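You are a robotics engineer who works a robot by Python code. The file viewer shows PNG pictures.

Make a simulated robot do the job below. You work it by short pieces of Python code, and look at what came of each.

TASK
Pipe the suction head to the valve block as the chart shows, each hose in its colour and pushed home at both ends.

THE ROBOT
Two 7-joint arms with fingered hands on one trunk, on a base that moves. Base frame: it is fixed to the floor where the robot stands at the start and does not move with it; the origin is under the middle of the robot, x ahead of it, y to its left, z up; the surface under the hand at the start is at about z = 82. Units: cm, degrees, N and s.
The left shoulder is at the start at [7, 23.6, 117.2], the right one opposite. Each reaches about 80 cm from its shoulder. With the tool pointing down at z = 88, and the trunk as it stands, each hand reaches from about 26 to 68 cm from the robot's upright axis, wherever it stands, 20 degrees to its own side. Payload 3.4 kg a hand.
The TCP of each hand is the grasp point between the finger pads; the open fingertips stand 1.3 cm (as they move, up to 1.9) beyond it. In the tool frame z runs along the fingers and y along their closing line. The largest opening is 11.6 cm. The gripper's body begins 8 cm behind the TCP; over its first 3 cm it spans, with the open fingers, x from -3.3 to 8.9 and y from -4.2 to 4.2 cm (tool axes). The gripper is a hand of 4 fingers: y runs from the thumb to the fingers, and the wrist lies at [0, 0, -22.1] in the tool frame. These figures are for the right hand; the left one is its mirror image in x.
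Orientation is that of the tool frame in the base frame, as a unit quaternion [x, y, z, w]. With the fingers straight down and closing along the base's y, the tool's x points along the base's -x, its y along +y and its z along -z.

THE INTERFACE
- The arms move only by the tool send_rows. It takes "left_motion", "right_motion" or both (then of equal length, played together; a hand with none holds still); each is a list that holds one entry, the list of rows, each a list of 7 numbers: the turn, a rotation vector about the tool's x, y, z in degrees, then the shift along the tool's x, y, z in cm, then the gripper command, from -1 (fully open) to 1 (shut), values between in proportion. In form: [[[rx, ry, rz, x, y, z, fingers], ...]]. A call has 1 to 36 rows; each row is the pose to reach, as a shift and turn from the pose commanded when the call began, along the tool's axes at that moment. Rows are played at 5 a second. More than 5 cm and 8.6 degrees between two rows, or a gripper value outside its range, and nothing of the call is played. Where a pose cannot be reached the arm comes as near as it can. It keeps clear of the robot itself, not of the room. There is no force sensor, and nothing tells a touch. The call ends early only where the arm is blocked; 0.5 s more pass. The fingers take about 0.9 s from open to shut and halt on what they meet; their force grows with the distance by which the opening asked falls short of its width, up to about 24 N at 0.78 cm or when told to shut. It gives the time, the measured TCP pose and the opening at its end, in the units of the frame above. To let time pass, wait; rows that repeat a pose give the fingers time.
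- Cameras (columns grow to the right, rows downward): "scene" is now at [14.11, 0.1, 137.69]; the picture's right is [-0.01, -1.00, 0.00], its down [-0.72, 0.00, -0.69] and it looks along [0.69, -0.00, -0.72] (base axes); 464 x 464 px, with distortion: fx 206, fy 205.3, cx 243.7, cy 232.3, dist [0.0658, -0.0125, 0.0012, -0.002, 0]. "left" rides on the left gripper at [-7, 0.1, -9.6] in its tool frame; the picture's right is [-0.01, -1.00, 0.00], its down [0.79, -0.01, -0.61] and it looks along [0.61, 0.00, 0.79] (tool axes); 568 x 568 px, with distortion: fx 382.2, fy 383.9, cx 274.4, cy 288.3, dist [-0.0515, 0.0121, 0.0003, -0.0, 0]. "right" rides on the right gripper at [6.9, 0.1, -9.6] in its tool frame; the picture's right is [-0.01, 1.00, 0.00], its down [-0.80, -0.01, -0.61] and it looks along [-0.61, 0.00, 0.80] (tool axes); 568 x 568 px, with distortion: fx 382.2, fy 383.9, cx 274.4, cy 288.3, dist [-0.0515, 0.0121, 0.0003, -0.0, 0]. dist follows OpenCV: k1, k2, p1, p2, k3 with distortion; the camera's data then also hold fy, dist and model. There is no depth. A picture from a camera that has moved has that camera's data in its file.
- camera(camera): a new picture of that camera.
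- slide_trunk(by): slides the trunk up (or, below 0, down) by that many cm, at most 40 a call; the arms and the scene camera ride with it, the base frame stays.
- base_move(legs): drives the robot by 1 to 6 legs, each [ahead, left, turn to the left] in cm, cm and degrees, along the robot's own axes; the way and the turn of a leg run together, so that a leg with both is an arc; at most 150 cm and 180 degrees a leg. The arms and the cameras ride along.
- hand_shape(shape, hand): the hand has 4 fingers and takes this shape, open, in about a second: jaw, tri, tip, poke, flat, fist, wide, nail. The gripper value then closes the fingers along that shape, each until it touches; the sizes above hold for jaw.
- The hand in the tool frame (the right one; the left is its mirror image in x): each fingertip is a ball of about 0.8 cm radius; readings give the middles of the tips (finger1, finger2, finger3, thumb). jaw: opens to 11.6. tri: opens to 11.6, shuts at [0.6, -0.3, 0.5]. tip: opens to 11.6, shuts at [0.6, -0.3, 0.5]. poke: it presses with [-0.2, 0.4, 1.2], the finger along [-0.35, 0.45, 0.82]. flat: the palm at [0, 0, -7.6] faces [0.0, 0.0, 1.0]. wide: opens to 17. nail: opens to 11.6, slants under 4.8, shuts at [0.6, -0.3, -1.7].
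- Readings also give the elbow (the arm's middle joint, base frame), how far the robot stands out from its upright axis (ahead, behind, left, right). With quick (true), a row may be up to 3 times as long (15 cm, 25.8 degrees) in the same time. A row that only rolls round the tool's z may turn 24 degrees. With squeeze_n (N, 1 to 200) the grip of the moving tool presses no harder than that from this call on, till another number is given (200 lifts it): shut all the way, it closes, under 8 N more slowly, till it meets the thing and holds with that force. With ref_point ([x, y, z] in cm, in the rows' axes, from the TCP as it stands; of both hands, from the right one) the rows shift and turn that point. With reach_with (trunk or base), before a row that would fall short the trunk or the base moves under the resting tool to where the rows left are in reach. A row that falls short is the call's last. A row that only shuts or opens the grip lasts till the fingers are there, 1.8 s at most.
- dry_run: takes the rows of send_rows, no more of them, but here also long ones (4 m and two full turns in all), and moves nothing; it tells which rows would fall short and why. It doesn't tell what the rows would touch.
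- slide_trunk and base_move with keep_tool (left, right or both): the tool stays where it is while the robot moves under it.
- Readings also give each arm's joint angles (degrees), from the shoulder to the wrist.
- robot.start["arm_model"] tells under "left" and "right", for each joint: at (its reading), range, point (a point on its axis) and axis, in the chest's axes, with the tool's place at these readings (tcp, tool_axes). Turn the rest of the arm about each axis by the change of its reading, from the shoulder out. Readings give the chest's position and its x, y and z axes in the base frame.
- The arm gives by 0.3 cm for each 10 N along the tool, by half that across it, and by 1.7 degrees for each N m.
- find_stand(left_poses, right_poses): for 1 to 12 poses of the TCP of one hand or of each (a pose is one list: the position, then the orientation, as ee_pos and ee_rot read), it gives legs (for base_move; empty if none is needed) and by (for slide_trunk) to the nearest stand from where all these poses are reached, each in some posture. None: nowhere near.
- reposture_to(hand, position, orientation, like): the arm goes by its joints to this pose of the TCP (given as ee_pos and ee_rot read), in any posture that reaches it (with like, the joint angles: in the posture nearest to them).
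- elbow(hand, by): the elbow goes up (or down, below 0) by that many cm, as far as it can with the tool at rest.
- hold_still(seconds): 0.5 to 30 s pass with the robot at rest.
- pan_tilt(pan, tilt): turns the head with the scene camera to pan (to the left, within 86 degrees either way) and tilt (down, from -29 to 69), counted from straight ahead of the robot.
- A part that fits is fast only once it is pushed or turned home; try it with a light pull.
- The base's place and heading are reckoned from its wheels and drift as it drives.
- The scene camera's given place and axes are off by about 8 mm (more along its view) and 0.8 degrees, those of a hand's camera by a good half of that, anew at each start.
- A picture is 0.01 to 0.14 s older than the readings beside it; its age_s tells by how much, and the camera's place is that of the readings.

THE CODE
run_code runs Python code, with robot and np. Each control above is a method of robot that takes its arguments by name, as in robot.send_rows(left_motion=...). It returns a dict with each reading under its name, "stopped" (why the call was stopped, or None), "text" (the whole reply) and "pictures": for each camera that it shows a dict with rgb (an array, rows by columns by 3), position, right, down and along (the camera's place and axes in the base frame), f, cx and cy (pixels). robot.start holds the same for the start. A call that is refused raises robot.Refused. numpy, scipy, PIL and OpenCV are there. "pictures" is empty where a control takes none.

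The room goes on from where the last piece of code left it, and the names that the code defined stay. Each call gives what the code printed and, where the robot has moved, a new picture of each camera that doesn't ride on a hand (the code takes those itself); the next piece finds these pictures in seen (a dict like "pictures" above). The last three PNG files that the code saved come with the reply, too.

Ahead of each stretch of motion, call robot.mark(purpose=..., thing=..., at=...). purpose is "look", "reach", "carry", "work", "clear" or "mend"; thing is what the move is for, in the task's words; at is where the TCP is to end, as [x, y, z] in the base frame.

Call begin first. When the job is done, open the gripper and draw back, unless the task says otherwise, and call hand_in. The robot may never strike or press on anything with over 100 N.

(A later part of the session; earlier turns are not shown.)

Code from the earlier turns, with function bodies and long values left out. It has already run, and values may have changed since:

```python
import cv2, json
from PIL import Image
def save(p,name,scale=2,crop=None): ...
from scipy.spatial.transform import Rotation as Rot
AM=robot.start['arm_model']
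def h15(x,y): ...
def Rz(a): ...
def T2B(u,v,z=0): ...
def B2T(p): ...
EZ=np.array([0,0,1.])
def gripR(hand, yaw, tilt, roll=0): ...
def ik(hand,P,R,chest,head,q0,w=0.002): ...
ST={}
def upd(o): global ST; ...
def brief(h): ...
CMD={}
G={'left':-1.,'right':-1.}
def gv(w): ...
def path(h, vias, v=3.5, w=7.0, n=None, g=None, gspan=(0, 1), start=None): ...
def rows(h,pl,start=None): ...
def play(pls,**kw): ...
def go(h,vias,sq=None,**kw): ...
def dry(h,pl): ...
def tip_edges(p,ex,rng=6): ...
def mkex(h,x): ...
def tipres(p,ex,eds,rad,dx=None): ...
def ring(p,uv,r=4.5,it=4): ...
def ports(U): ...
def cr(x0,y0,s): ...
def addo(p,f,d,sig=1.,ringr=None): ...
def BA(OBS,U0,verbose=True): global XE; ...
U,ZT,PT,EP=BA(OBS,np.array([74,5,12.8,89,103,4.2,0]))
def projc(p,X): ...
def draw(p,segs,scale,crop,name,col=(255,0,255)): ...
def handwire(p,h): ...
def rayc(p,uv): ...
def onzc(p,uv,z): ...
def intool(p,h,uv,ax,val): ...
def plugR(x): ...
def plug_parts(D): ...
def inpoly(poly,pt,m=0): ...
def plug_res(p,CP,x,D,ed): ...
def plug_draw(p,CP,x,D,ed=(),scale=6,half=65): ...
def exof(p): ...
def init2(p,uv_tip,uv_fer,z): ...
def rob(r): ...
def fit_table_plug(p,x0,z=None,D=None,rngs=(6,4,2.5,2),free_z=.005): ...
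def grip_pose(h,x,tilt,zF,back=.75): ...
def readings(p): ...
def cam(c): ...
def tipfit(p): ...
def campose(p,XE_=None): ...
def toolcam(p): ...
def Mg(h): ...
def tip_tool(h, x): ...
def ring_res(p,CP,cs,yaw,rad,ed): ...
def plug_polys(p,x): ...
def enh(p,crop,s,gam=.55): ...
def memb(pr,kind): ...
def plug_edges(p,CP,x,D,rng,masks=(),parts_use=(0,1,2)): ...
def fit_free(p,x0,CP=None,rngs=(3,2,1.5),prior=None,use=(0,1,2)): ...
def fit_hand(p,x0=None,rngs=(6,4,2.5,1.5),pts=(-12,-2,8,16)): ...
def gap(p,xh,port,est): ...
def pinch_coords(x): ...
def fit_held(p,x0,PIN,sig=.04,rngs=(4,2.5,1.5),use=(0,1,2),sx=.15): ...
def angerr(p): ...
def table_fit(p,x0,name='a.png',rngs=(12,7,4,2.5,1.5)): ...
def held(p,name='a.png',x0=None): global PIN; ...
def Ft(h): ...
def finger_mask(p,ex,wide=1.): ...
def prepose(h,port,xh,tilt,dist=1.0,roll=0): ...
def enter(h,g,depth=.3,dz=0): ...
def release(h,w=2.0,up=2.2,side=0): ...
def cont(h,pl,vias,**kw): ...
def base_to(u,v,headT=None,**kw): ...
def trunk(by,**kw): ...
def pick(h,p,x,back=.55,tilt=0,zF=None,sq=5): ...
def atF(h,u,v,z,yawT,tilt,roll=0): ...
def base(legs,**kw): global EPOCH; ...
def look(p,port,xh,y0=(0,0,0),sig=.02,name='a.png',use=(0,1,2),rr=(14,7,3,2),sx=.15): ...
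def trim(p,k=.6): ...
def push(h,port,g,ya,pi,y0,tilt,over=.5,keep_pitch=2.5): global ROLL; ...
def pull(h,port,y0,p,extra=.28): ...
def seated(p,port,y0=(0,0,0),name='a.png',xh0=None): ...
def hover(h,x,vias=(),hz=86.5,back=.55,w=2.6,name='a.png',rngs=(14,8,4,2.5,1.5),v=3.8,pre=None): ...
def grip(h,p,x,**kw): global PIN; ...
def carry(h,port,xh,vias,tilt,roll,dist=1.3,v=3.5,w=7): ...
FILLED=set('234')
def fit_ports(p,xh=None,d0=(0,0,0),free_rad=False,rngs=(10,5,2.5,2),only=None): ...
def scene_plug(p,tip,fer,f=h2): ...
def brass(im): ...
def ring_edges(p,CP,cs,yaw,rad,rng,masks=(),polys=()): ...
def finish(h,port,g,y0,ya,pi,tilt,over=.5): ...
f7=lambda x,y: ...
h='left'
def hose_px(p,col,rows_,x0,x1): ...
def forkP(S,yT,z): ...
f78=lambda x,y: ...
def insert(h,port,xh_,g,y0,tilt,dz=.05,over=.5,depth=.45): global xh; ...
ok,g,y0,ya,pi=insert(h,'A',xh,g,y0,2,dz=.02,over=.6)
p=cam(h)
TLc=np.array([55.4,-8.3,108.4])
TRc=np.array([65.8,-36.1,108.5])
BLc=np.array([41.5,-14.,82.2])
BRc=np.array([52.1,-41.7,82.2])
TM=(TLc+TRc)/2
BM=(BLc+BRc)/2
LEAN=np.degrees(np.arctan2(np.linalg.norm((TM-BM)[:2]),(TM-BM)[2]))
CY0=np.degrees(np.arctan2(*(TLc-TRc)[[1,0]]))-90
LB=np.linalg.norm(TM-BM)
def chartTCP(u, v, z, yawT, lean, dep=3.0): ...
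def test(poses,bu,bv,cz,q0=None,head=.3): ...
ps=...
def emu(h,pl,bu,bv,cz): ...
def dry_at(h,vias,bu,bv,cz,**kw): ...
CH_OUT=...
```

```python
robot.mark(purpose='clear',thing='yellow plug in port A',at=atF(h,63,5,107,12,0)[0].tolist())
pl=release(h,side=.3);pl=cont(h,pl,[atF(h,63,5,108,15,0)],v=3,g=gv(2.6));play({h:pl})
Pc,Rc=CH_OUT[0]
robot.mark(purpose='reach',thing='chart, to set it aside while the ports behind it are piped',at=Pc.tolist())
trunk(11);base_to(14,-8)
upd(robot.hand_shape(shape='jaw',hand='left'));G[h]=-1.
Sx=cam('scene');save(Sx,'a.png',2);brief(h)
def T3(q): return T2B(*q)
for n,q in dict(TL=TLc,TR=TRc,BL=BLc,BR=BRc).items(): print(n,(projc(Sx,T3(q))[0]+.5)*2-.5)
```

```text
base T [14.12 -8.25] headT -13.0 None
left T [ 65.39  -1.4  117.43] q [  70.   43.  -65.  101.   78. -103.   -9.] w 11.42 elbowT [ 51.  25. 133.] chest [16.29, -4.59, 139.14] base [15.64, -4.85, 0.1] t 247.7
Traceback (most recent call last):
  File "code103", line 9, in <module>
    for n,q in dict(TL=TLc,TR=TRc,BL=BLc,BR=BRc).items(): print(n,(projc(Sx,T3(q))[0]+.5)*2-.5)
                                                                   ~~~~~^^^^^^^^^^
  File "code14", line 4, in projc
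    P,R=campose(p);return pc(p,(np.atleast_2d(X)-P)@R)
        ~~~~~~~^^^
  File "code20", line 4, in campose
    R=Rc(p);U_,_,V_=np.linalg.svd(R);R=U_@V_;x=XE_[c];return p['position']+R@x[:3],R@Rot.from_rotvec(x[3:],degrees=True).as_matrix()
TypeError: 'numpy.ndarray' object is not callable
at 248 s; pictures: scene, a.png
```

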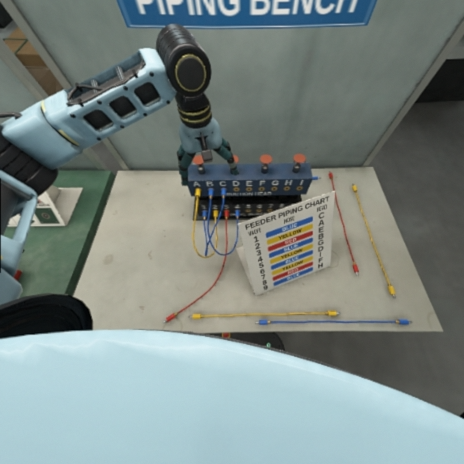

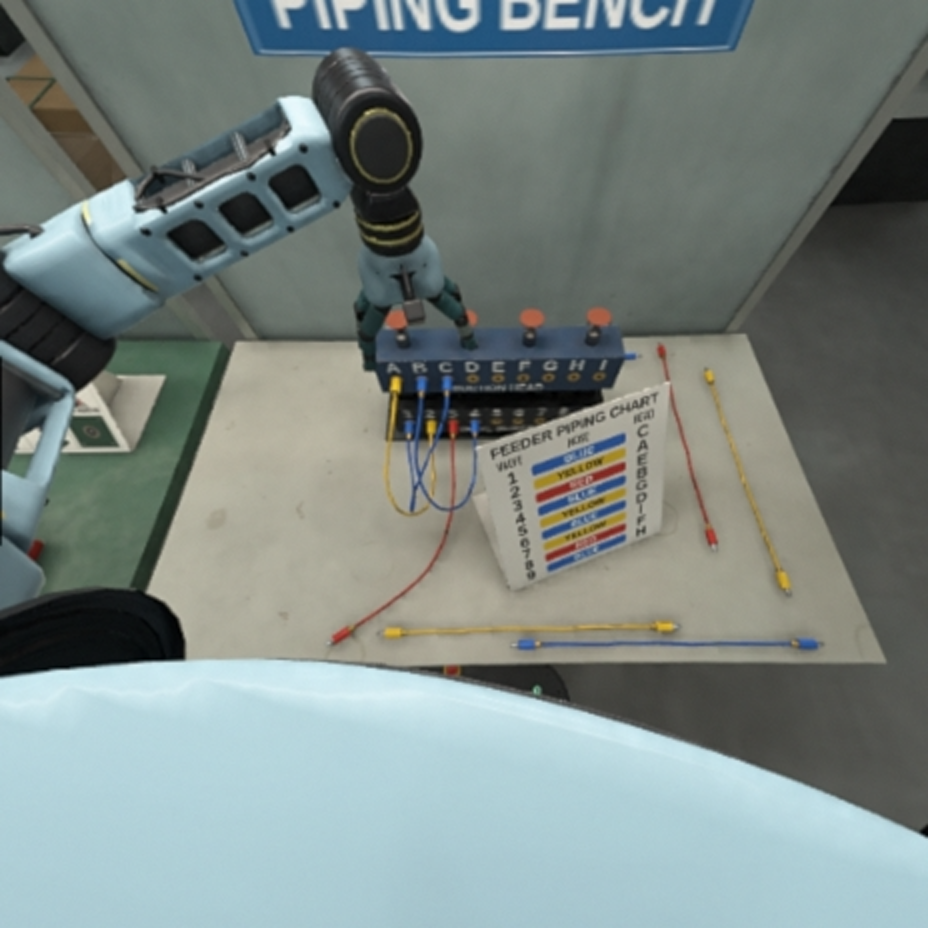

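```python
import linecache,re
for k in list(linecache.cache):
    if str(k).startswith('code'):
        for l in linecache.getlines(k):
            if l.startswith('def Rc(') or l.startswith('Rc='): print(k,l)
defs=set()
for k in list(linecache.cache):
    if str(k).startswith('code'):
        for l in linecache.getlines(k):
            m=re.match(r'def (\w+)\(',l)
            if m: defs.add(m.group(1))
print(sorted(defs));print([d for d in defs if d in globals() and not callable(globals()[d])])
def Rc(p): return np.array([p['right'],p['down'],p['along']]).T
for n,q in dict(TL=TLc,TR=TRc,BL=BLc,BR=BRc).items(): print(n,(projc(Sx,T3(q))[0]+.5)*2-.5)
Image.fromarray(enh(Sx,(225,180,345,300),8,1)).save('a.png')
```

```text
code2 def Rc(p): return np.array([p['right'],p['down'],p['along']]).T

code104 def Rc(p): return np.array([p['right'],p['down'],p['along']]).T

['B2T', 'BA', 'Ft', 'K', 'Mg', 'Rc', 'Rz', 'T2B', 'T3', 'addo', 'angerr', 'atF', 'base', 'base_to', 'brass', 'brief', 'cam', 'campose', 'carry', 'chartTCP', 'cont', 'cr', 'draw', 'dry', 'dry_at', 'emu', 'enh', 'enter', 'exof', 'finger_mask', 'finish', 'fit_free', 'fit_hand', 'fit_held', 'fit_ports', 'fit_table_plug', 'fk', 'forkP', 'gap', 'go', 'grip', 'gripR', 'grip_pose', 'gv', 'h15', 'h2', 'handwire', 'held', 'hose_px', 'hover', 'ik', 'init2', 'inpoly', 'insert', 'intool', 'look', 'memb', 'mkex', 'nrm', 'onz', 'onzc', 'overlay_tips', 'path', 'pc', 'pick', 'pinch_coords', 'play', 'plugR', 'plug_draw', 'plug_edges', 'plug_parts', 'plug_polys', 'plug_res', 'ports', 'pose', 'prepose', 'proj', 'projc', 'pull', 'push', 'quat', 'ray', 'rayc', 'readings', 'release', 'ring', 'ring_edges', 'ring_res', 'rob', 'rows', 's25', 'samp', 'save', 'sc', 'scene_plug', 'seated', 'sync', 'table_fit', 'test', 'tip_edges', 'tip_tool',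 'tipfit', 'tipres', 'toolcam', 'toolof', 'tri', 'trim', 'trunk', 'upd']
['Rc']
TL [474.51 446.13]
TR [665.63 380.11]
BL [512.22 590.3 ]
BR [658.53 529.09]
at 248 s; pictures: a.png
```

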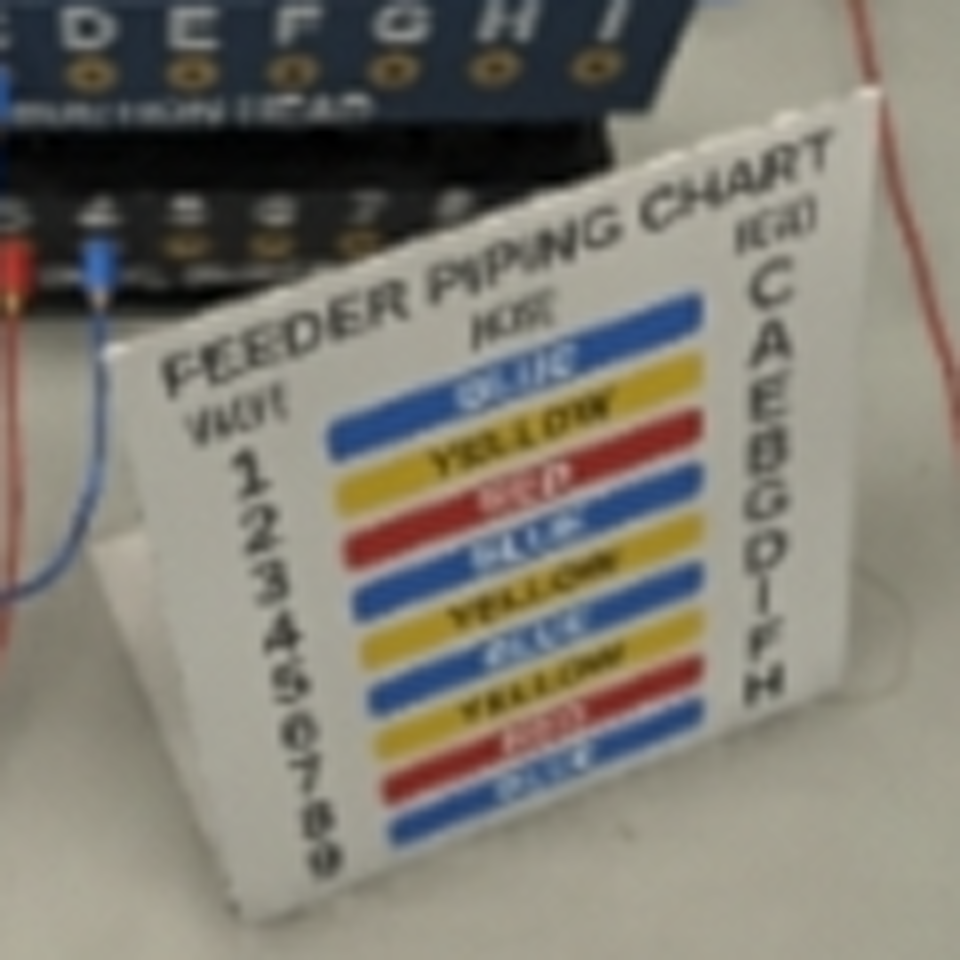

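```python
Pq,Rq=chartTCP(BM[0],BM[1]-.3,BM[2],CY0,LEAN,dep=-3.5)
pl=path(h,[(Pq,Rq)],v=4,g=gv(5.),gspan=(0,.7));print(dry(h,pl)[:30]);play({h:pl});brief(h)
Lp=cam(h);save(Lp,'a.png',1.5)
for n,q in dict(TL=TLc,TM=TM,TR=TRc,BL=BLc,BM=BM,BR=BRc).items(): print(n,(projc(Lp,T3(q))[0]+.5)*1.5-.5)
```

```text
every row is in reach
left fin
left T [ 62.24 -22.54 111.7 ] q [ 73.  -2. -68.  40.  90. -99.  74.] w 4.97 elbowT [ 51.   4. 132.] chest [16.26, -4.82, 139.3] base [15.64, -4.85, 0.1] t 252.5
TL [389.15 665.96]
TM [375.08 366.79]
TR [ 315.75 -887.89]
BL [402.89 325.29]
BM [399.08 130.62]
BR [ 393.33 -166.83]
at 252 s; pictures: scene, a.png
```

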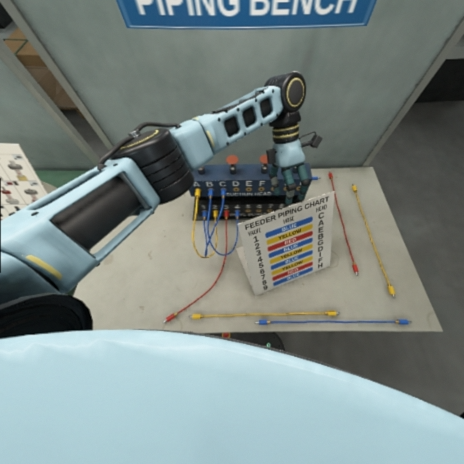

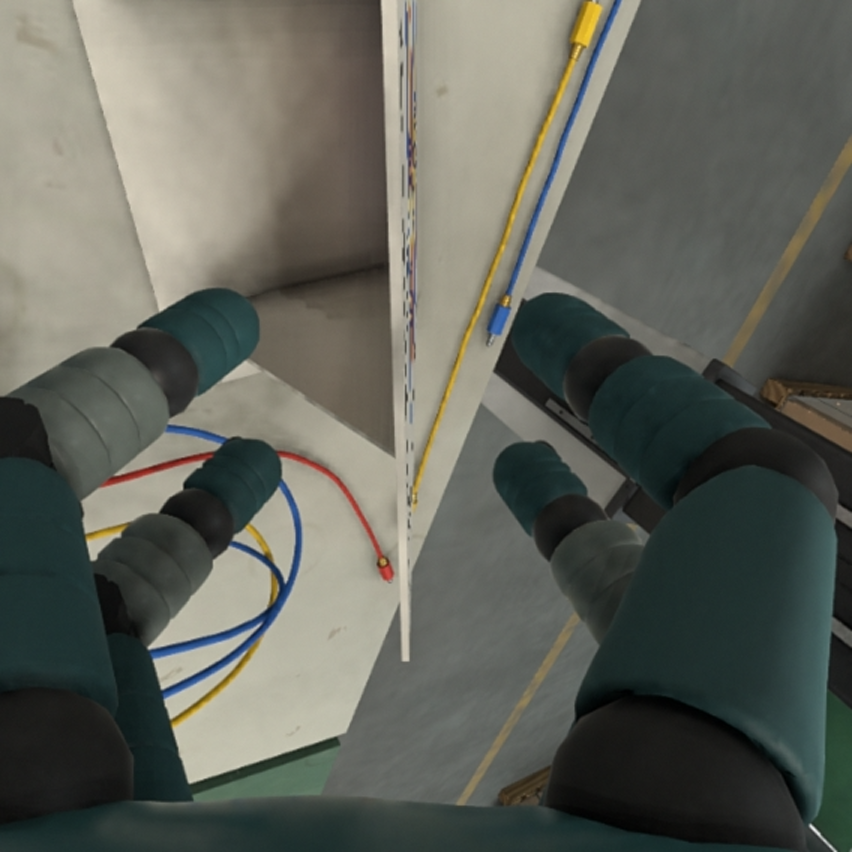

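```python
for q in[(385,265),(250,297),(74,0),(158,310)]: print(q,B2T(onzc(Lp,h15(*q),82.2)))
P,R=CMD[h];nF=-R[:,1] if B2T(R[:,1])[0]>0 else R[:,1]
CP=campose(Lp);off=[]
for q in[(405.5,661),(398,367),(390,20)]:
    a=np.linspace(-15,15,301);best=None
    for o in np.arange(-1.5,1.5,.02):
        X=T3(TM)+a[:,None]*R[:,0]+o*nF;uv=(projc(Lp,X[a>-7])+.5)*1.5-.5;d=np.linalg.norm(uv-q,axis=1).min()
        if best is None or d<best[0]: best=(d,o)
    off.append(best[1])
print(off)
Pg=T3(TM)+nF*np.mean(off)+R[:,2]*3.2+(CMD[h][0]-Lp['tool'][0]);Pg+=R[:,0]*((P-Pg)@R[:,0])
pl=path(h,[(Pg-R[:,2]*4.5,R),(Pg,R)],v=2,g=gv(3.),gspan=(.3,1))
play({h:pl+[(Pg,R,1.)]},squeeze_n=24);brief(h);print(ST[h+'_fingertips'])
p=cam(h);save(p,'a.png',1.5);print(B2T(readings(p)[0]-CMD[h][0]))
```

```text
(385, 265) [ 44.84 -18.64  82.2 ]
(250, 297) [ 54.76 -14.73  82.2 ]
(74, 0) [ 66.4  -28.69  82.2 ]
(158, 310) [ 60.68 -13.07  82.2 ]
[np.float64(0.6800000000000019), np.float64(0.6000000000000019), np.float64(0.5600000000000018)]
left T [ 58.99 -23.41 105.87] q [ 66.  -1. -73.  46.  90. -92.  77.] w 0.0 elbowT [ 50.   5. 129.] chest [16.23, -4.7, 139.21] base [15.63, -4.85, 0.1] t 255.5
[[-1.92, 0.59, 0.46], [1.87, 0.56, 0.39], [1.93, -0.63, 0.49], [-1.94, -0.65, 0.28]]
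[-0.19  0.11  0.28]
at 256 s; pictures: scene, a.png
```

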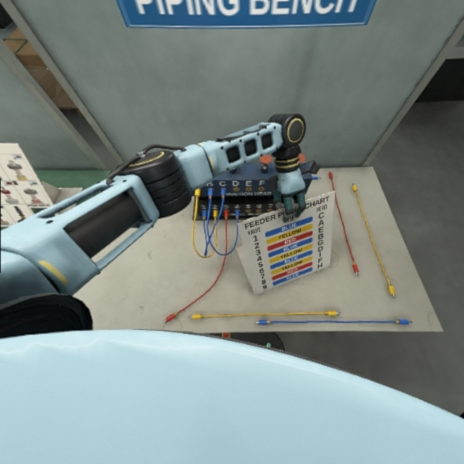

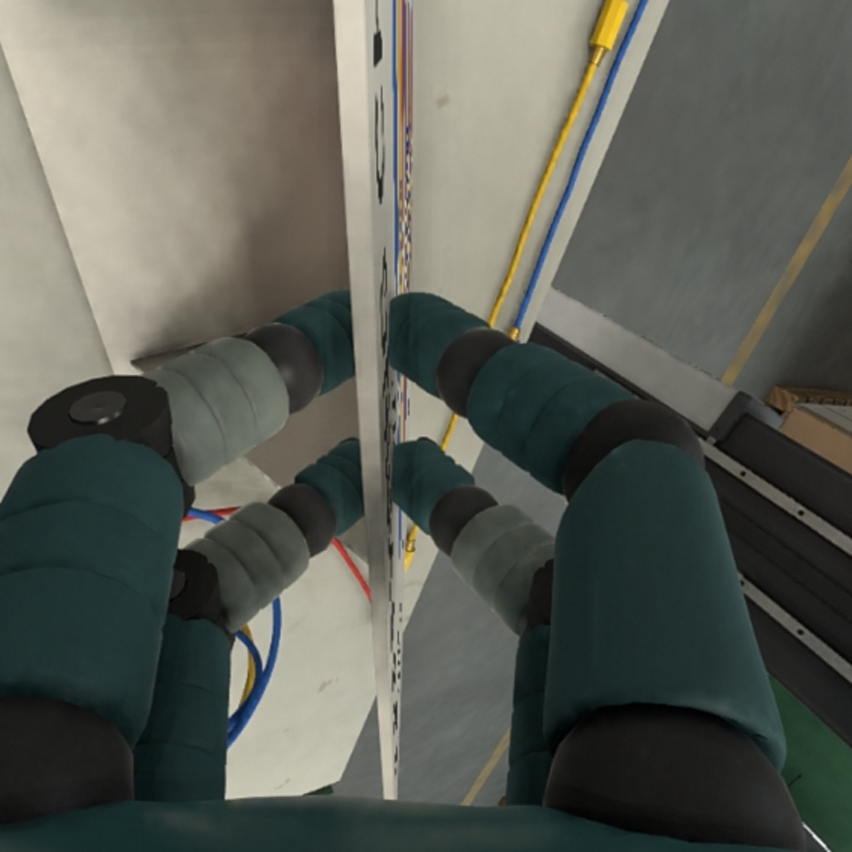

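```python
P,R=CMD[h];BM0=B2T(P+R[:,2]*(LB-3.2));print(BM0);Pchart0=(P.copy(),R.copy())
robot.mark(purpose='carry',thing='chart, set aside while the ports behind it are piped',at=chartTCP(49,30,BM0[2],5,LEAN,3.2)[0].tolist())
go(h,[chartTCP(*BM0,CY0,LEAN-3.2,3.2)],v=.7)
p=cam(h);save(p,'a.png',1.5);print(B2T(readings(p)[0]-CMD[h][0]),Rot.from_matrix(readings(p)[1]@CMD[h][1].T).as_rotvec(degrees=True),ST[h+'_fingertips'])
S2=cam('scene');Image.fromarray(np.hstack([enh(Sx,(225,180,345,300),6,1),enh(S2,(225,180,345,300),6,1)])).save('b.png')
```

```text
[ 46.64 -28.21  82.25]
[-0.28  0.07  0.3 ] [-0.53 -0.   -0.89] [[-1.88, 0.6, 0.53], [1.87, 0.56, 0.39], [1.94, -0.56, 0.38], [-1.94, -0.65, 0.28]]
at 257 s; pictures: scene, a.png, b.png
```

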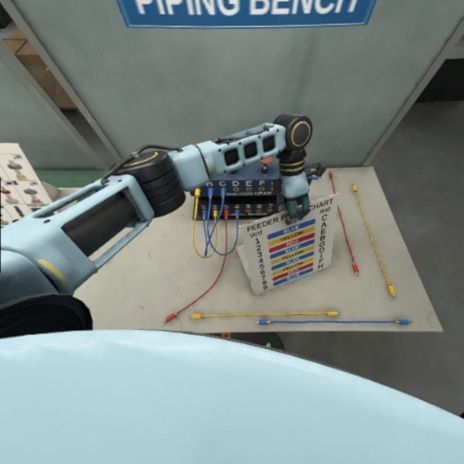

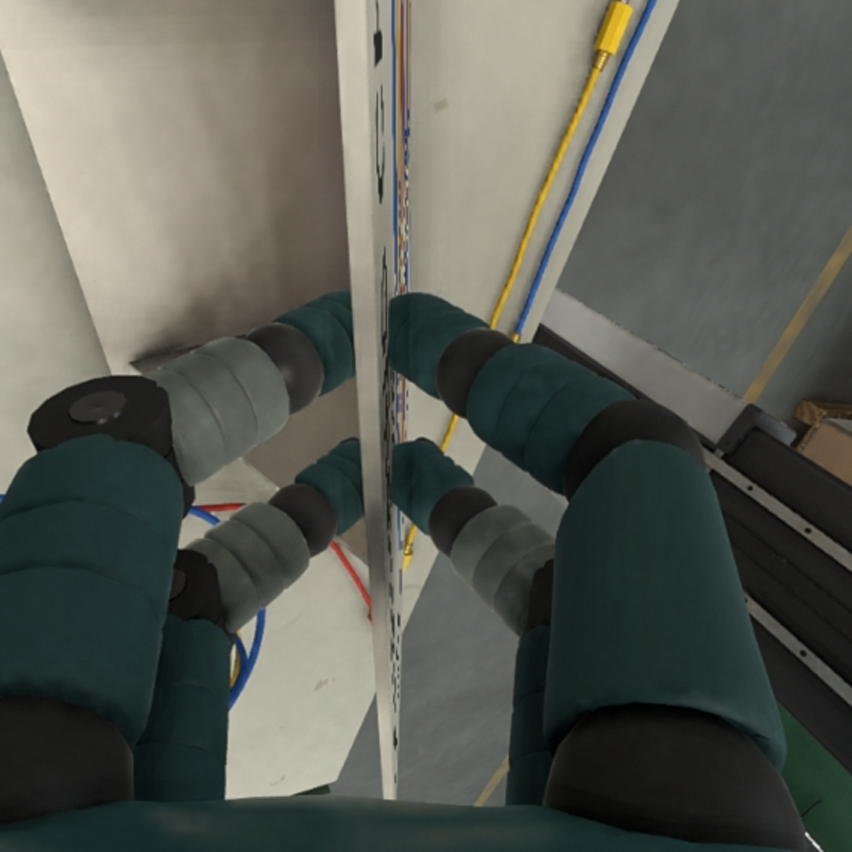

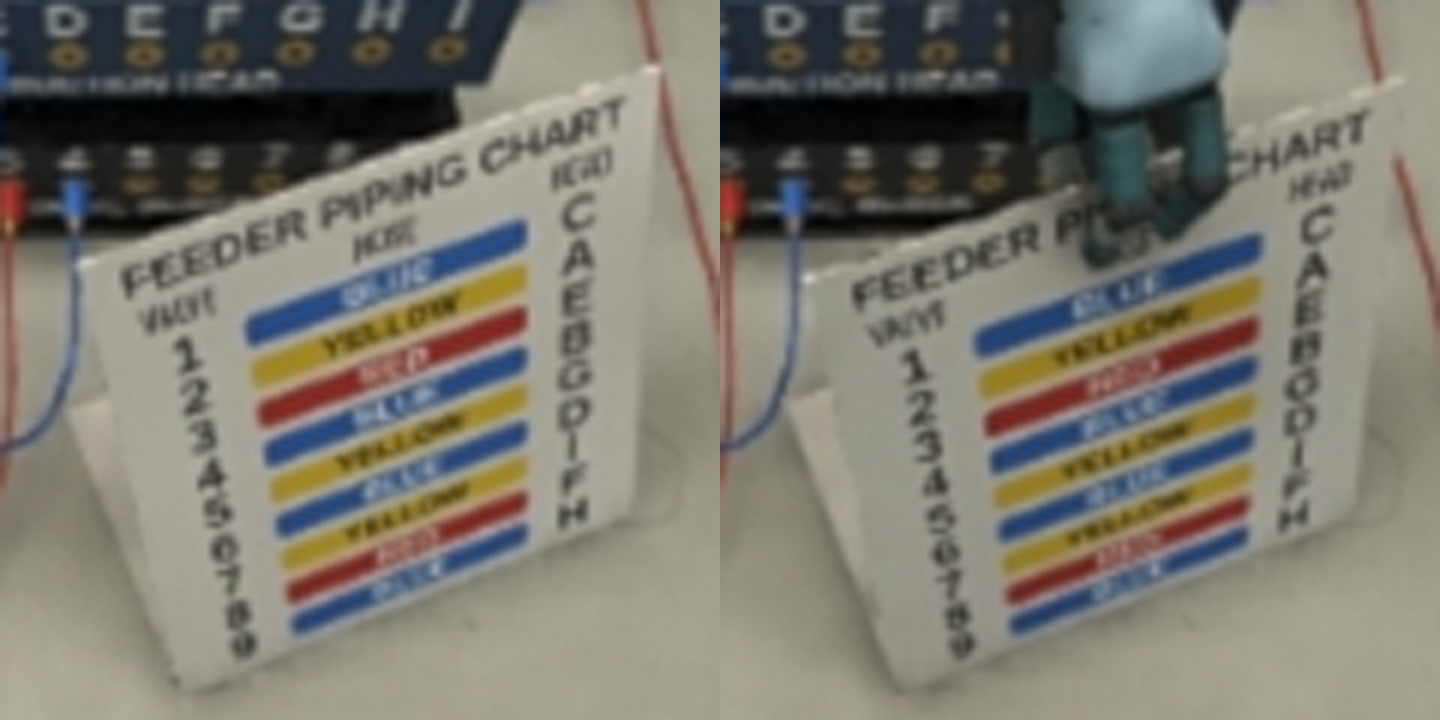

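```python
go(h,[chartTCP(BM0[0]-.7,BM0[1]-1.5,83.6,CY0,25,3.2),chartTCP(44.5,-33,85,16,21,3.2),chartTCP(43.5,-32,90,10,11,3.2)],v=2.2,w=4)
p=cam(h);save(p,'a.png',1.2);brief(h);print(B2T(readings(p)[0]-CMD[h][0]),ST[h+'_fingertips'])
S2=cam('scene');save(S2,'b.png',2)
```

```text
left T [ 48.2  -30.98 116.75] q [ 77. -10. -76.  72.  84. -98. 102.] w 0.01 elbowT [ 50.   0. 134.] chest [16.11, -4.76, 139.05] base [15.63, -4.85, 0.1] t 259.4
[-0.45  0.11  0.3 ] [[-1.91, 0.57, 0.4], [1.87, 0.56, 0.39], [1.94, -0.56, 0.38], [-1.94, -0.65, 0.28]]
at 259 s; pictures: scene, a.png, b.png
```

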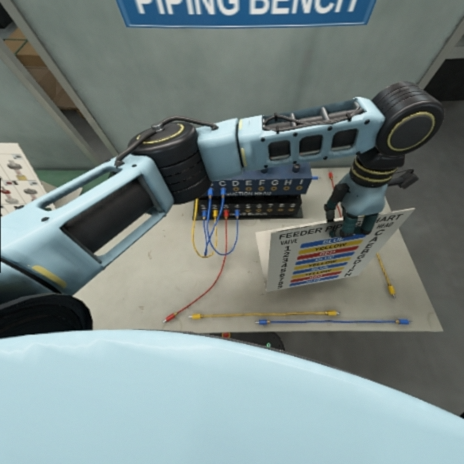

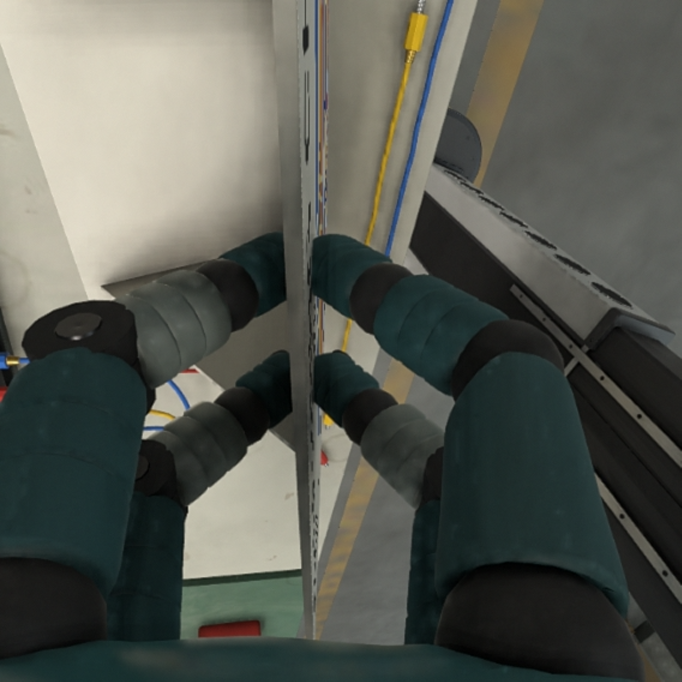

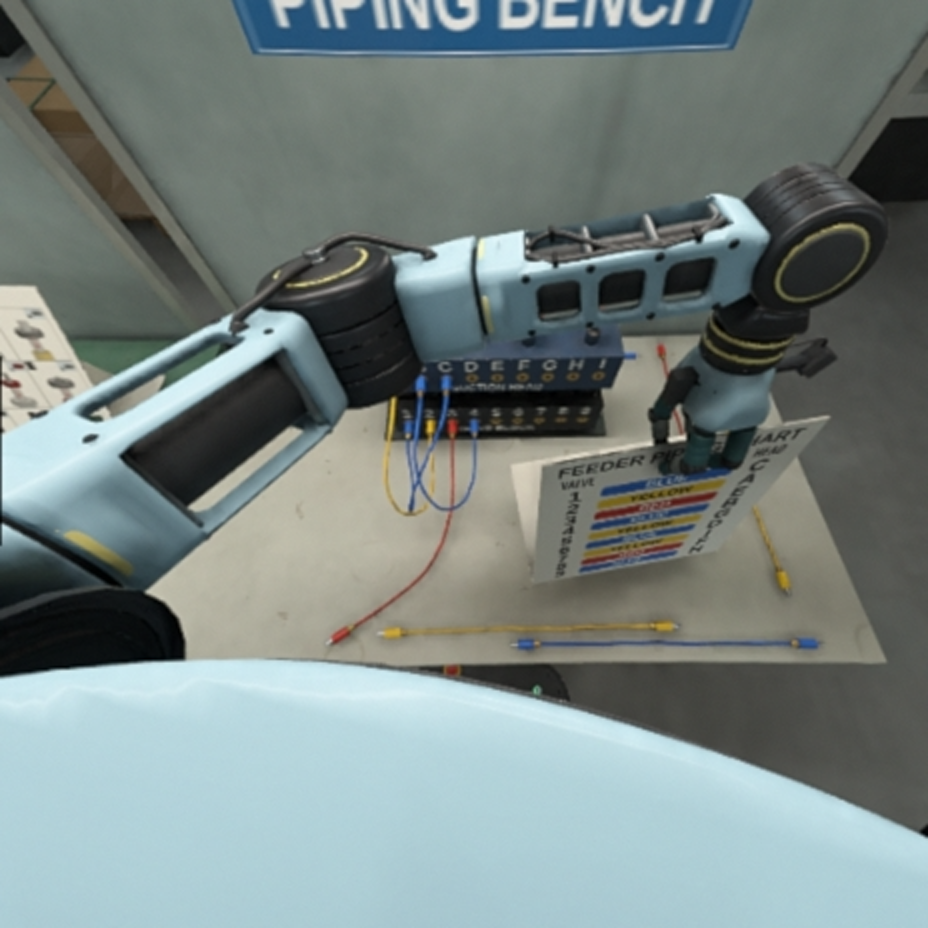

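```python
vs=[chartTCP(43,-27,96.5,7,9,3.2),chartTCP(43,-10,97.5,5,9,3.2),chartTCP(43,10,97.5,5,9,3.2),chartTCP(44.5,28,95,5,9,3.2),chartTCP(47.5,30,86,5,18,3.2),chartTCP(48.5,30,83.6,5,LEAN-2,3.2)]
pl=path(h,vs,v=3,w=5);t=dry(h,pl);print(len(pl),t[:300])
if t.startswith('every'):
    play({h:pl});brief(h);p=cam(h);save(p,'a.png',1.2);print(B2T(readings(p)[0]-CMD[h][0]),ST[h+'_fingertips'])
    S2=cam('scene');save(S2,'b.png',2)
```

```text
30 every row is in reach
left fingertips at the last pose, as now bent (base frame): [[53.8, 42.5, 106.8], [52.7, 46.1, 106.8], [51.7, 45.8, 107.3], [52.9, 42.2, 107.4]]
left T [ 61.47  31.01 107.39] q [  68.   72.  -82.   72.   96. -101.   16.] w 0.05 elbowT [ 42.  35. 135.] chest [16.18, -4.52, 139.25] base [15.64, -4.85, 0.1] t 266.8
[ 0.49 -0.08 -0.09] [[-1.91, 0.57, 0.4], [1.87, 0.56, 0.39], [1.94, -0.56, 0.38], [-1.94, -0.65, 0.28]]
at 267 s; pictures: scene, a.png, b.png
```

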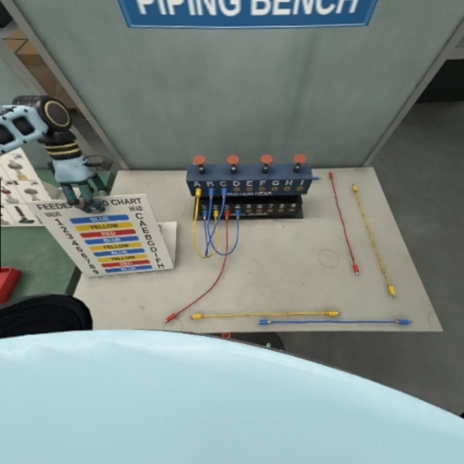

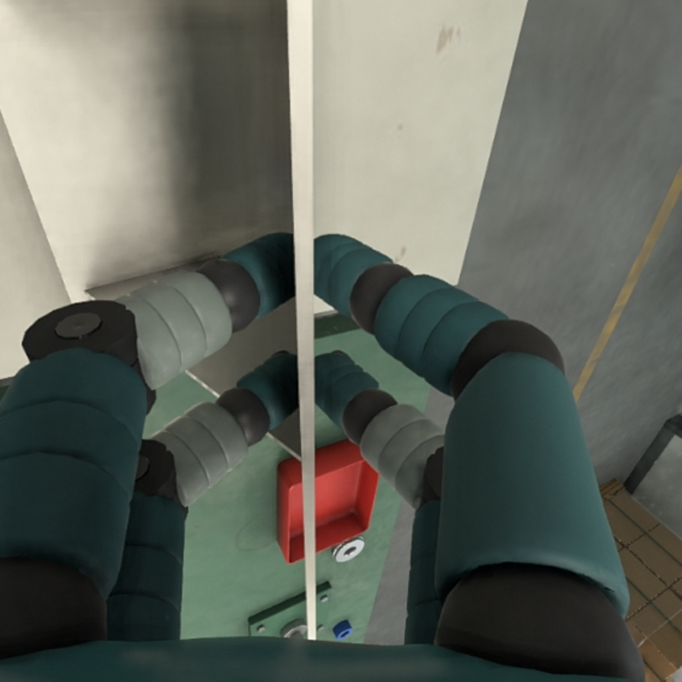

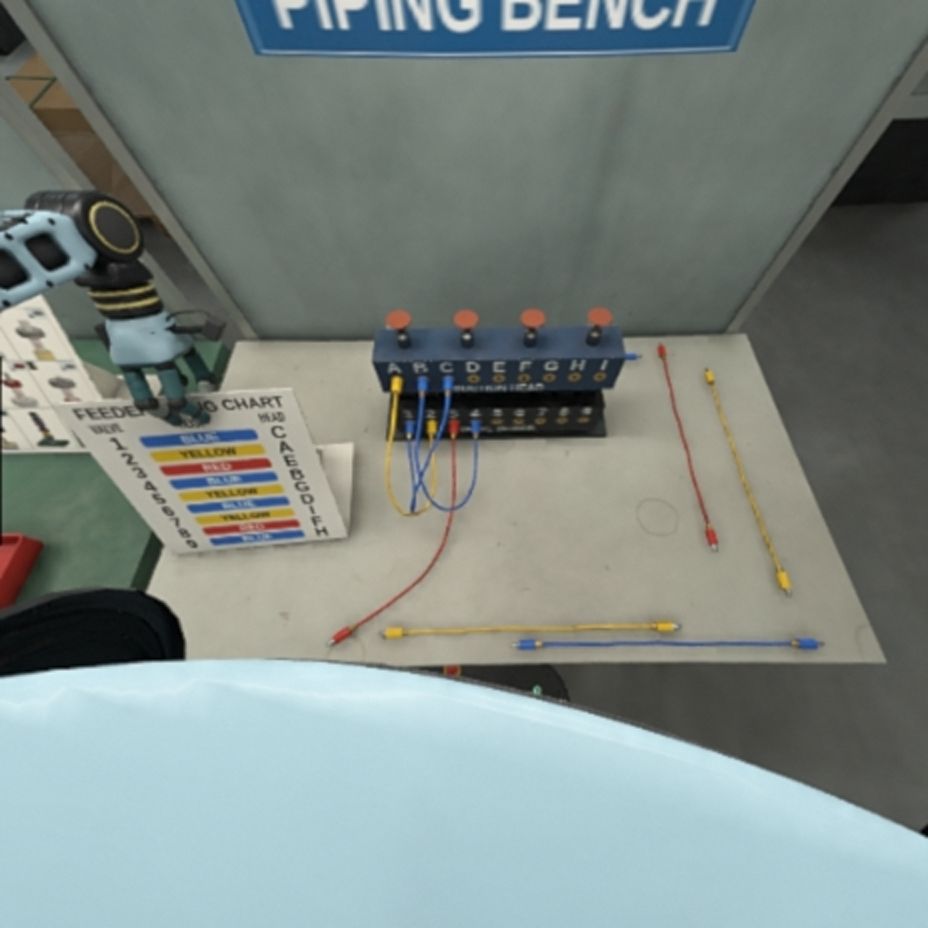

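```python
Pk,Rk=chartTCP(48.5,30,82.45,5,LEAN,3.2)
go(h,[(Pk,Rk)],v=.6);PARK=(readings(cam(h))[0],Rk)
robot.mark(purpose='clear',thing='chart',at=(Pk-Rk[:,2]*7).tolist())
pl=[(Pk,Rk,gv(1.5)),(Pk,Rk,gv(3.))];pl=cont(h,pl,[(Pk-Rk[:,2]*6.5,Rk),(Pk-Rk[:,2]*8+T2B(-8,-4,3),gripR(h,92+U[2],0))],v=3.5,g=gv(4))
print(dry(h,pl)[:40]);play({h:pl});brief(h)
S2=cam('scene');save(S2,'b.png',2)
Image.fromarray(enh(S2,(155,300,275,330),8,1)).save('a.png')
```

```text
every row is in reach
left fingertips at
left T [ 58.32  27.57 116.03] q [ 75. 101. -79. 118.  91. -85.  32.] w 3.91 elbowT [ 30.  40. 140.] chest [16.19, -4.53, 139.25] base [15.64, -4.85, 0.1] t 272.3
at 272 s; pictures: scene, b.png, a.png
```

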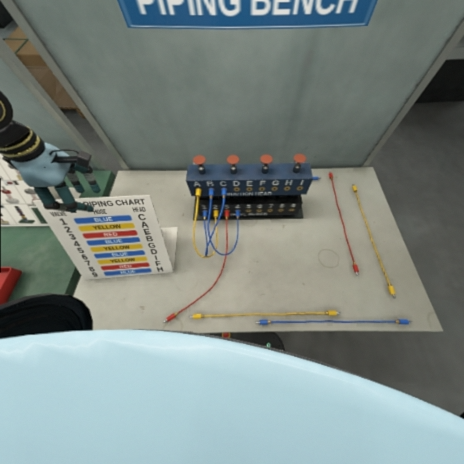

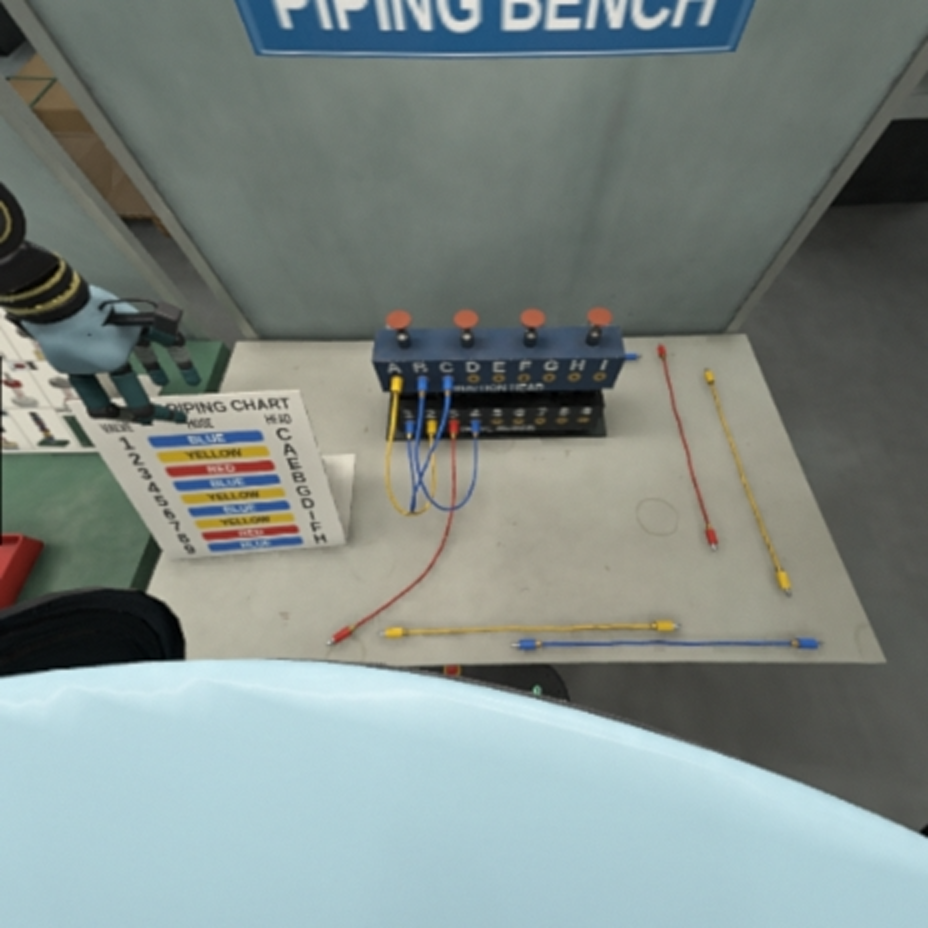

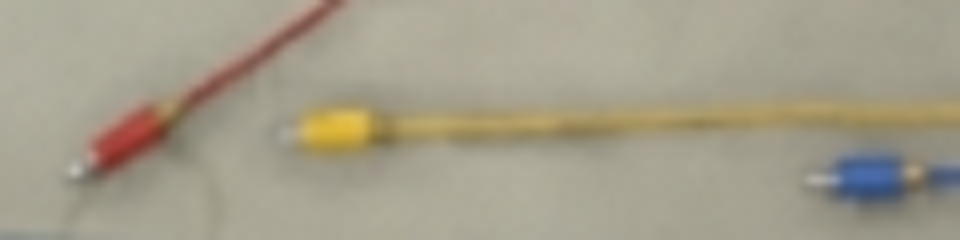

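```python
f8=lambda x,y:((x+.5)/8-.5+155,(y+.5)/8-.5+300)
xR=scene_plug(S2,(68,178),(182,106),f8);xY=scene_plug(S2,(268,132),(400,128),f8);xB=scene_plug(S2,(800,181),(932,176),f8)
def F_(u,v,z,y,t=0,r=0): return atF('left',u,v,z,y,t,r)
seq=[F_(34.7,6,83,90),F_(40,3,97,80),F_(50,-5,106,50),F_(60,-13,103,15),F_(69,-12,89.2,0,8,4),F_(60,-14,100,20),F_(32.4,-16,83,90)]
seq2=[F_(32.4,-16,83,90),F_(50,-17,100,45),F_(69,-16,89.2,0,8,4),F_(55,-25,100,-30),F_(42,-50,83,-110)]
seq3=[F_(42,-50,83,-110),F_(50,-25,105,-60),F_(69,-8,102,0,2,4),F_(35.5,13.5,83,135)]
for b in[(14,-26,131),(12,-26,129),(12,-30,129)]:
    for s in(seq,seq2,seq3): print(b,dry_at(h,s,*b)[:330].split('left fingertips')[0])
```

```text
scene plug [35.29 14.2  82.56] yawT 121 len 4.9
scene plug [35.28  5.77 82.56] yawT 90 len 5.4
scene plug [ 32.9  -15.97  82.56] yawT 91 len 5.4
(14, -26, 131) left hand would fall short: row 11, 12, 13, 14, 15, 16, 17, 18, 19 (row 11: joint 4 at its end (1 is at the shoulder); short by 0.8 cm and 0.0 degrees; another posture of the arm reaches the last pose; with reach_with the robot looks for a place from which the rows are in reach)

(14, -26, 131) left hand would fall short: row 33, 34, 35, 36 (row 33: the arm would meet the robot's body; short by 0.7 cm and 85.0 degrees; the last pose is in reach with the trunk moved by -5.0 cm; with reach_with the robot looks for a place from which the rows are in reach)

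(14, -26, 131) left hand would fall short: row 11, 12, 13, 14, 15, 16, 17, 18 (row 11: the arm would meet the robot's body; short by 1.9 cm and 6.0 degrees; another posture of the arm reaches the last pose; with reach_with the robot looks for a place from which the rows are in reach)

(12, -26, 129) left hand would fall short: row 11, 12, 13, 14, 15, 16, 17 (row 11: joint 4 at its end (1 is at the shoulder); short by 3.6 cm and 2.0 degrees; another posture of the arm reaches the last pose; with reach_with the robot looks for a place from which the rows are in reach)

(12, -26, 129) left hand would fall short: row 33, 34, 35, 36 (row 33: the arm would meet the robot's body; short by 0.7 cm and 83.0 degrees; another posture of the arm reaches the last pose; with reach_with the robot looks for a place from which the rows are in reach)

(12, -26, 129) left hand would fall short: row 11, 12, 13, 14, 15, 16, 17, 18 (row 11: the arm would meet the robot's body; short by 2.0 cm and 7.0 degrees; another posture of the arm reaches the last pose; with reach_with the robot looks for a place from which the rows are in reach)

(12, -30, 129) left hand would fall short: row 11, 12, 13, 14, 15, 16 (row 11: joint 4 at its end (1 is at the shoulder); short by 2.0 cm and 1.0 degrees; another posture of the arm reaches the last pose; with reach_with the robot looks for a place from which the rows are in reach)

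(12, -30, 129) left hand would fall short: row 33, 34, 35, 36 (row 33: the arm would meet the robot's body; short by 0.6 cm and 72.0 degrees; another posture of the arm reaches the last pose; with reach_with the robot looks for a place from which the rows are in reach)

(12, -30, 129) left hand would fall short: row 12, 13, 14, 15, 16, 17, 18 (row 12: the arm would meet the robot's body; short by 2.9 cm and 13.0 degrees; another posture of the arm reaches the last pose; with reach_with the robot looks for a place from which the rows are in reach)
at 272 s; pictures: scene
```

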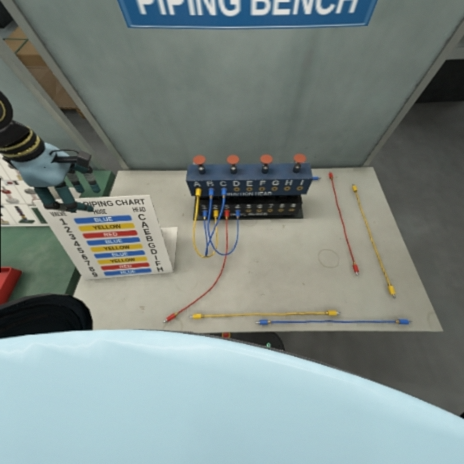

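```python
def short(t):
    if t.startswith('every'): return 'ok'
    m=re.search(r'row ([\d, ]+) \((row \d+: [^;]*;[^;]*)',t);r_=m.group(1).split(', ');return 'r%s-%s %s'%(r_[0],r_[-1],m.group(2)[7:].replace('the arm would meet the robot','meets').replace(' (1 is at the shoulder)',''))
seqA=[F_(38,4,88,90),F_(34.7,6,83,90),F_(42,4,93,80),F_(53,-4,106,50),F_(61,-13,103,15),F_(69,-12,89.2,0,8,4),F_(60,-14,98,20),F_(32.4,-16,83,90),F_(50,-17,97,45),F_(69,-16,89.2,0,8,4)]
seqB=[F_(69,-16,89.2,0,8,4),F_(55,-25,97,-30),F_(42,-50,83,-110),F_(48,-30,100,-70),F_(69,-8,102,0,2,4)]
for bu in(6,9,12):
  for bv in(-18,-26,-34,-42):
    for cz in(130,):
        print(bu,bv,cz,short(dry_at(h,seqA,bu,bv,cz)),'|',short(dry_at(h,seqB,bu,bv,cz)))
```

```text
6 -18 130 ok | r21-27  meets's body; short by 1.4 cm and 197.0 degrees
6 -26 130 ok | r21-26  meets's body; short by 1.0 cm and 69.0 degrees
6 -34 130 ok | r21-26  meets's body; short by 0.8 cm and 53.0 degrees
6 -42 130 ok | r21-26  meets's body; short by 0.5 cm and 35.0 degrees
9 -18 130 ok | r21-26  meets's body; short by 2.4 cm and 160.0 degrees
9 -26 130 ok | r21-26  meets's body; short by 1.1 cm and 74.0 degrees
9 -34 130 ok | r21-26  meets's body; short by 0.8 cm and 55.0 degrees
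9 -42 130 ok | r21-26  meets's body; short by 0.5 cm and 36.0 degrees
12 -18 130 ok | r21-26  meets's body; short by 2.3 cm and 152.0 degrees
12 -26 130 ok | r21-26  meets's body; short by 1.1 cm and 78.0 degrees
12 -34 130 ok | r21-26  meets's body; short by 0.8 cm and 56.0 degrees
12 -42 130 ok | r21-26  meets's body; short by 0.6 cm and 38.0 degrees
at 272 s; pictures: scene
```

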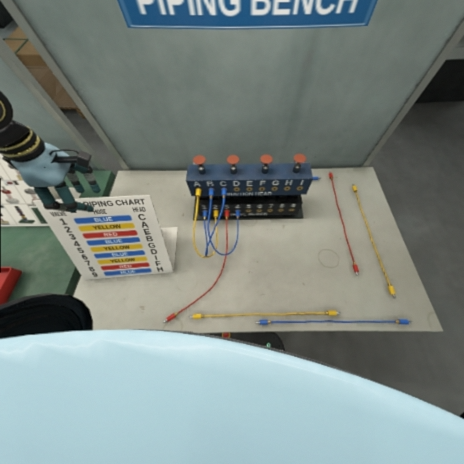

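```python
for (u_,v_) in[(42,-50),(50,-45),(60,-45)]:
  for b in[(10,-34,130),(10,-50,130),(10,-65,130),(10,-50,120)]:
    print(u_,v_,b,[ (y_,short(dry_at(h,[F_(55,b[1]+15,97,0),F_(u_,v_,90,y_/2),F_(u_,v_,83,y_)],*b))) for y_ in(0,-60,-110,170)])
```

```text
42 -50 (10, -34, 130) [(0, 'ok'), (-60, 'ok'), (-110, "r30-34  meets's body; short by 0.2 cm and 78.0 degrees"), (170, 'ok')]
42 -50 (10, -50, 130) [(0, 'ok'), (-60, 'ok'), (-110, "r27-31  meets's body; short by 0.1 cm and 39.0 degrees"), (170, 'ok')]
42 -50 (10, -65, 130) [(0, 'ok'), (-60, 'ok'), (-110, "r27-28  meets's body; short by 0.0 cm and 12.0 degrees"), (170, 'ok')]
42 -50 (10, -50, 120) [(0, 'ok'), (-60, 'ok'), (-110, 'r27-31  joint 6, 7 at its end; short by 0.1 cm and 82.0 degrees'), (170, 'ok')]
50 -45 (10, -34, 130) [(0, 'ok'), (-60, 'ok'), (-110, "r28-32  meets's body; short by 0.2 cm and 59.0 degrees"), (170, 'ok')]
50 -45 (10, -50, 130) [(0, 'ok'), (-60, 'ok'), (-110, "r27-31  meets's body; short by 0.1 cm and 26.0 degrees"), (170, 'ok')]
50 -45 (10, -65, 130) [(0, 'ok'), (-60, 'ok'), (-110, 'ok'), (170, 'ok')]
50 -45 (10, -50, 120) [(0, 'ok'), (-60, 'ok'), (-110, 'r27-31  joint 6, 7 at its end; short by 0.1 cm and 62.0 degrees'), (170, 'ok')]
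60 -45 (10, -34, 130) [(0, 'ok'), (-60, 'ok'), (-110, "r28-32  meets's body; short by 0.1 cm and 49.0 degrees"), (170, 'ok')]
60 -45 (10, -50, 130) [(0, 'ok'), (-60, 'ok'), (-110, "r27-31  meets's body; short by 0.1 cm and 23.0 degrees"), (170, 'ok')]
60 -45 (10, -65, 130) [(0, 'ok'), (-60, 'ok'), (-110, 'ok'), (170, 'ok')]
60 -45 (10, -50, 120) [(0, 'ok'), (-60, 'ok'), (-110, "r27-31  meets's body; short by 0.2 cm and 33.0 degrees"), (170, 'ok')]
at 272 s; pictures: scene
```

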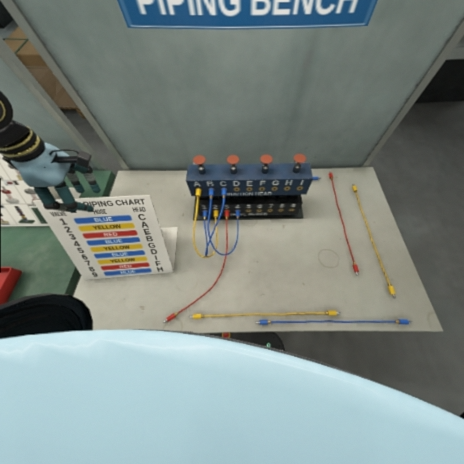

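```python
_rows0=rows
def rows(h,pl):
    out=_rows0(h,pl);prev=np.zeros(3);res=[]
    for r_ in out:
        v_=np.array(r_[:3],float);a=np.linalg.norm(v_)
        if a>1e-6:
            alt=v_*(1-360/a)
            if np.linalg.norm(alt-prev)<np.linalg.norm(v_-prev): v_=alt
        prev=v_;res.append([round(float(t),3) for t in v_]+list(r_[3:]))
    return res
seqC=[F_(69,-8,102,0,2,4),F_(50,0,105,60),F_(35.5,13.5,83,125),F_(42,4,97,110),F_(54,-8,108,50),F_(69,-12,102,0,2,4)]
for bu in(9,13):
  for bv in(-24,-30,-36):
    for cz in(130,):
        print(bu,bv,cz,short(dry_at(h,seqA,bu,bv,cz)),'|',short(dry_at(h,seqB,bu,bv,cz)),'|',short(dry_at(h,seqC,bu,bv,cz)))
```

```text
9 -24 130 ok | r23-23  meets's body; short by 1.7 cm and 5.0 degrees | ok
9 -30 130 ok | ok | ok
9 -36 130 ok | ok | ok
13 -24 130 r11-11  joint 4 at its end; short by 7.1 cm and 10.0 degrees | r23-23  meets's body; short by 1.7 cm and 5.0 degrees | r16-30  joint 4 at its end; short by 0.8 cm and 2.0 degrees
13 -30 130 ok | ok | r26-28  joint 4 at its end; short by 2.2 cm and 4.0 degrees
13 -36 130 ok | ok | ok
at 272 s; pictures: scene
```

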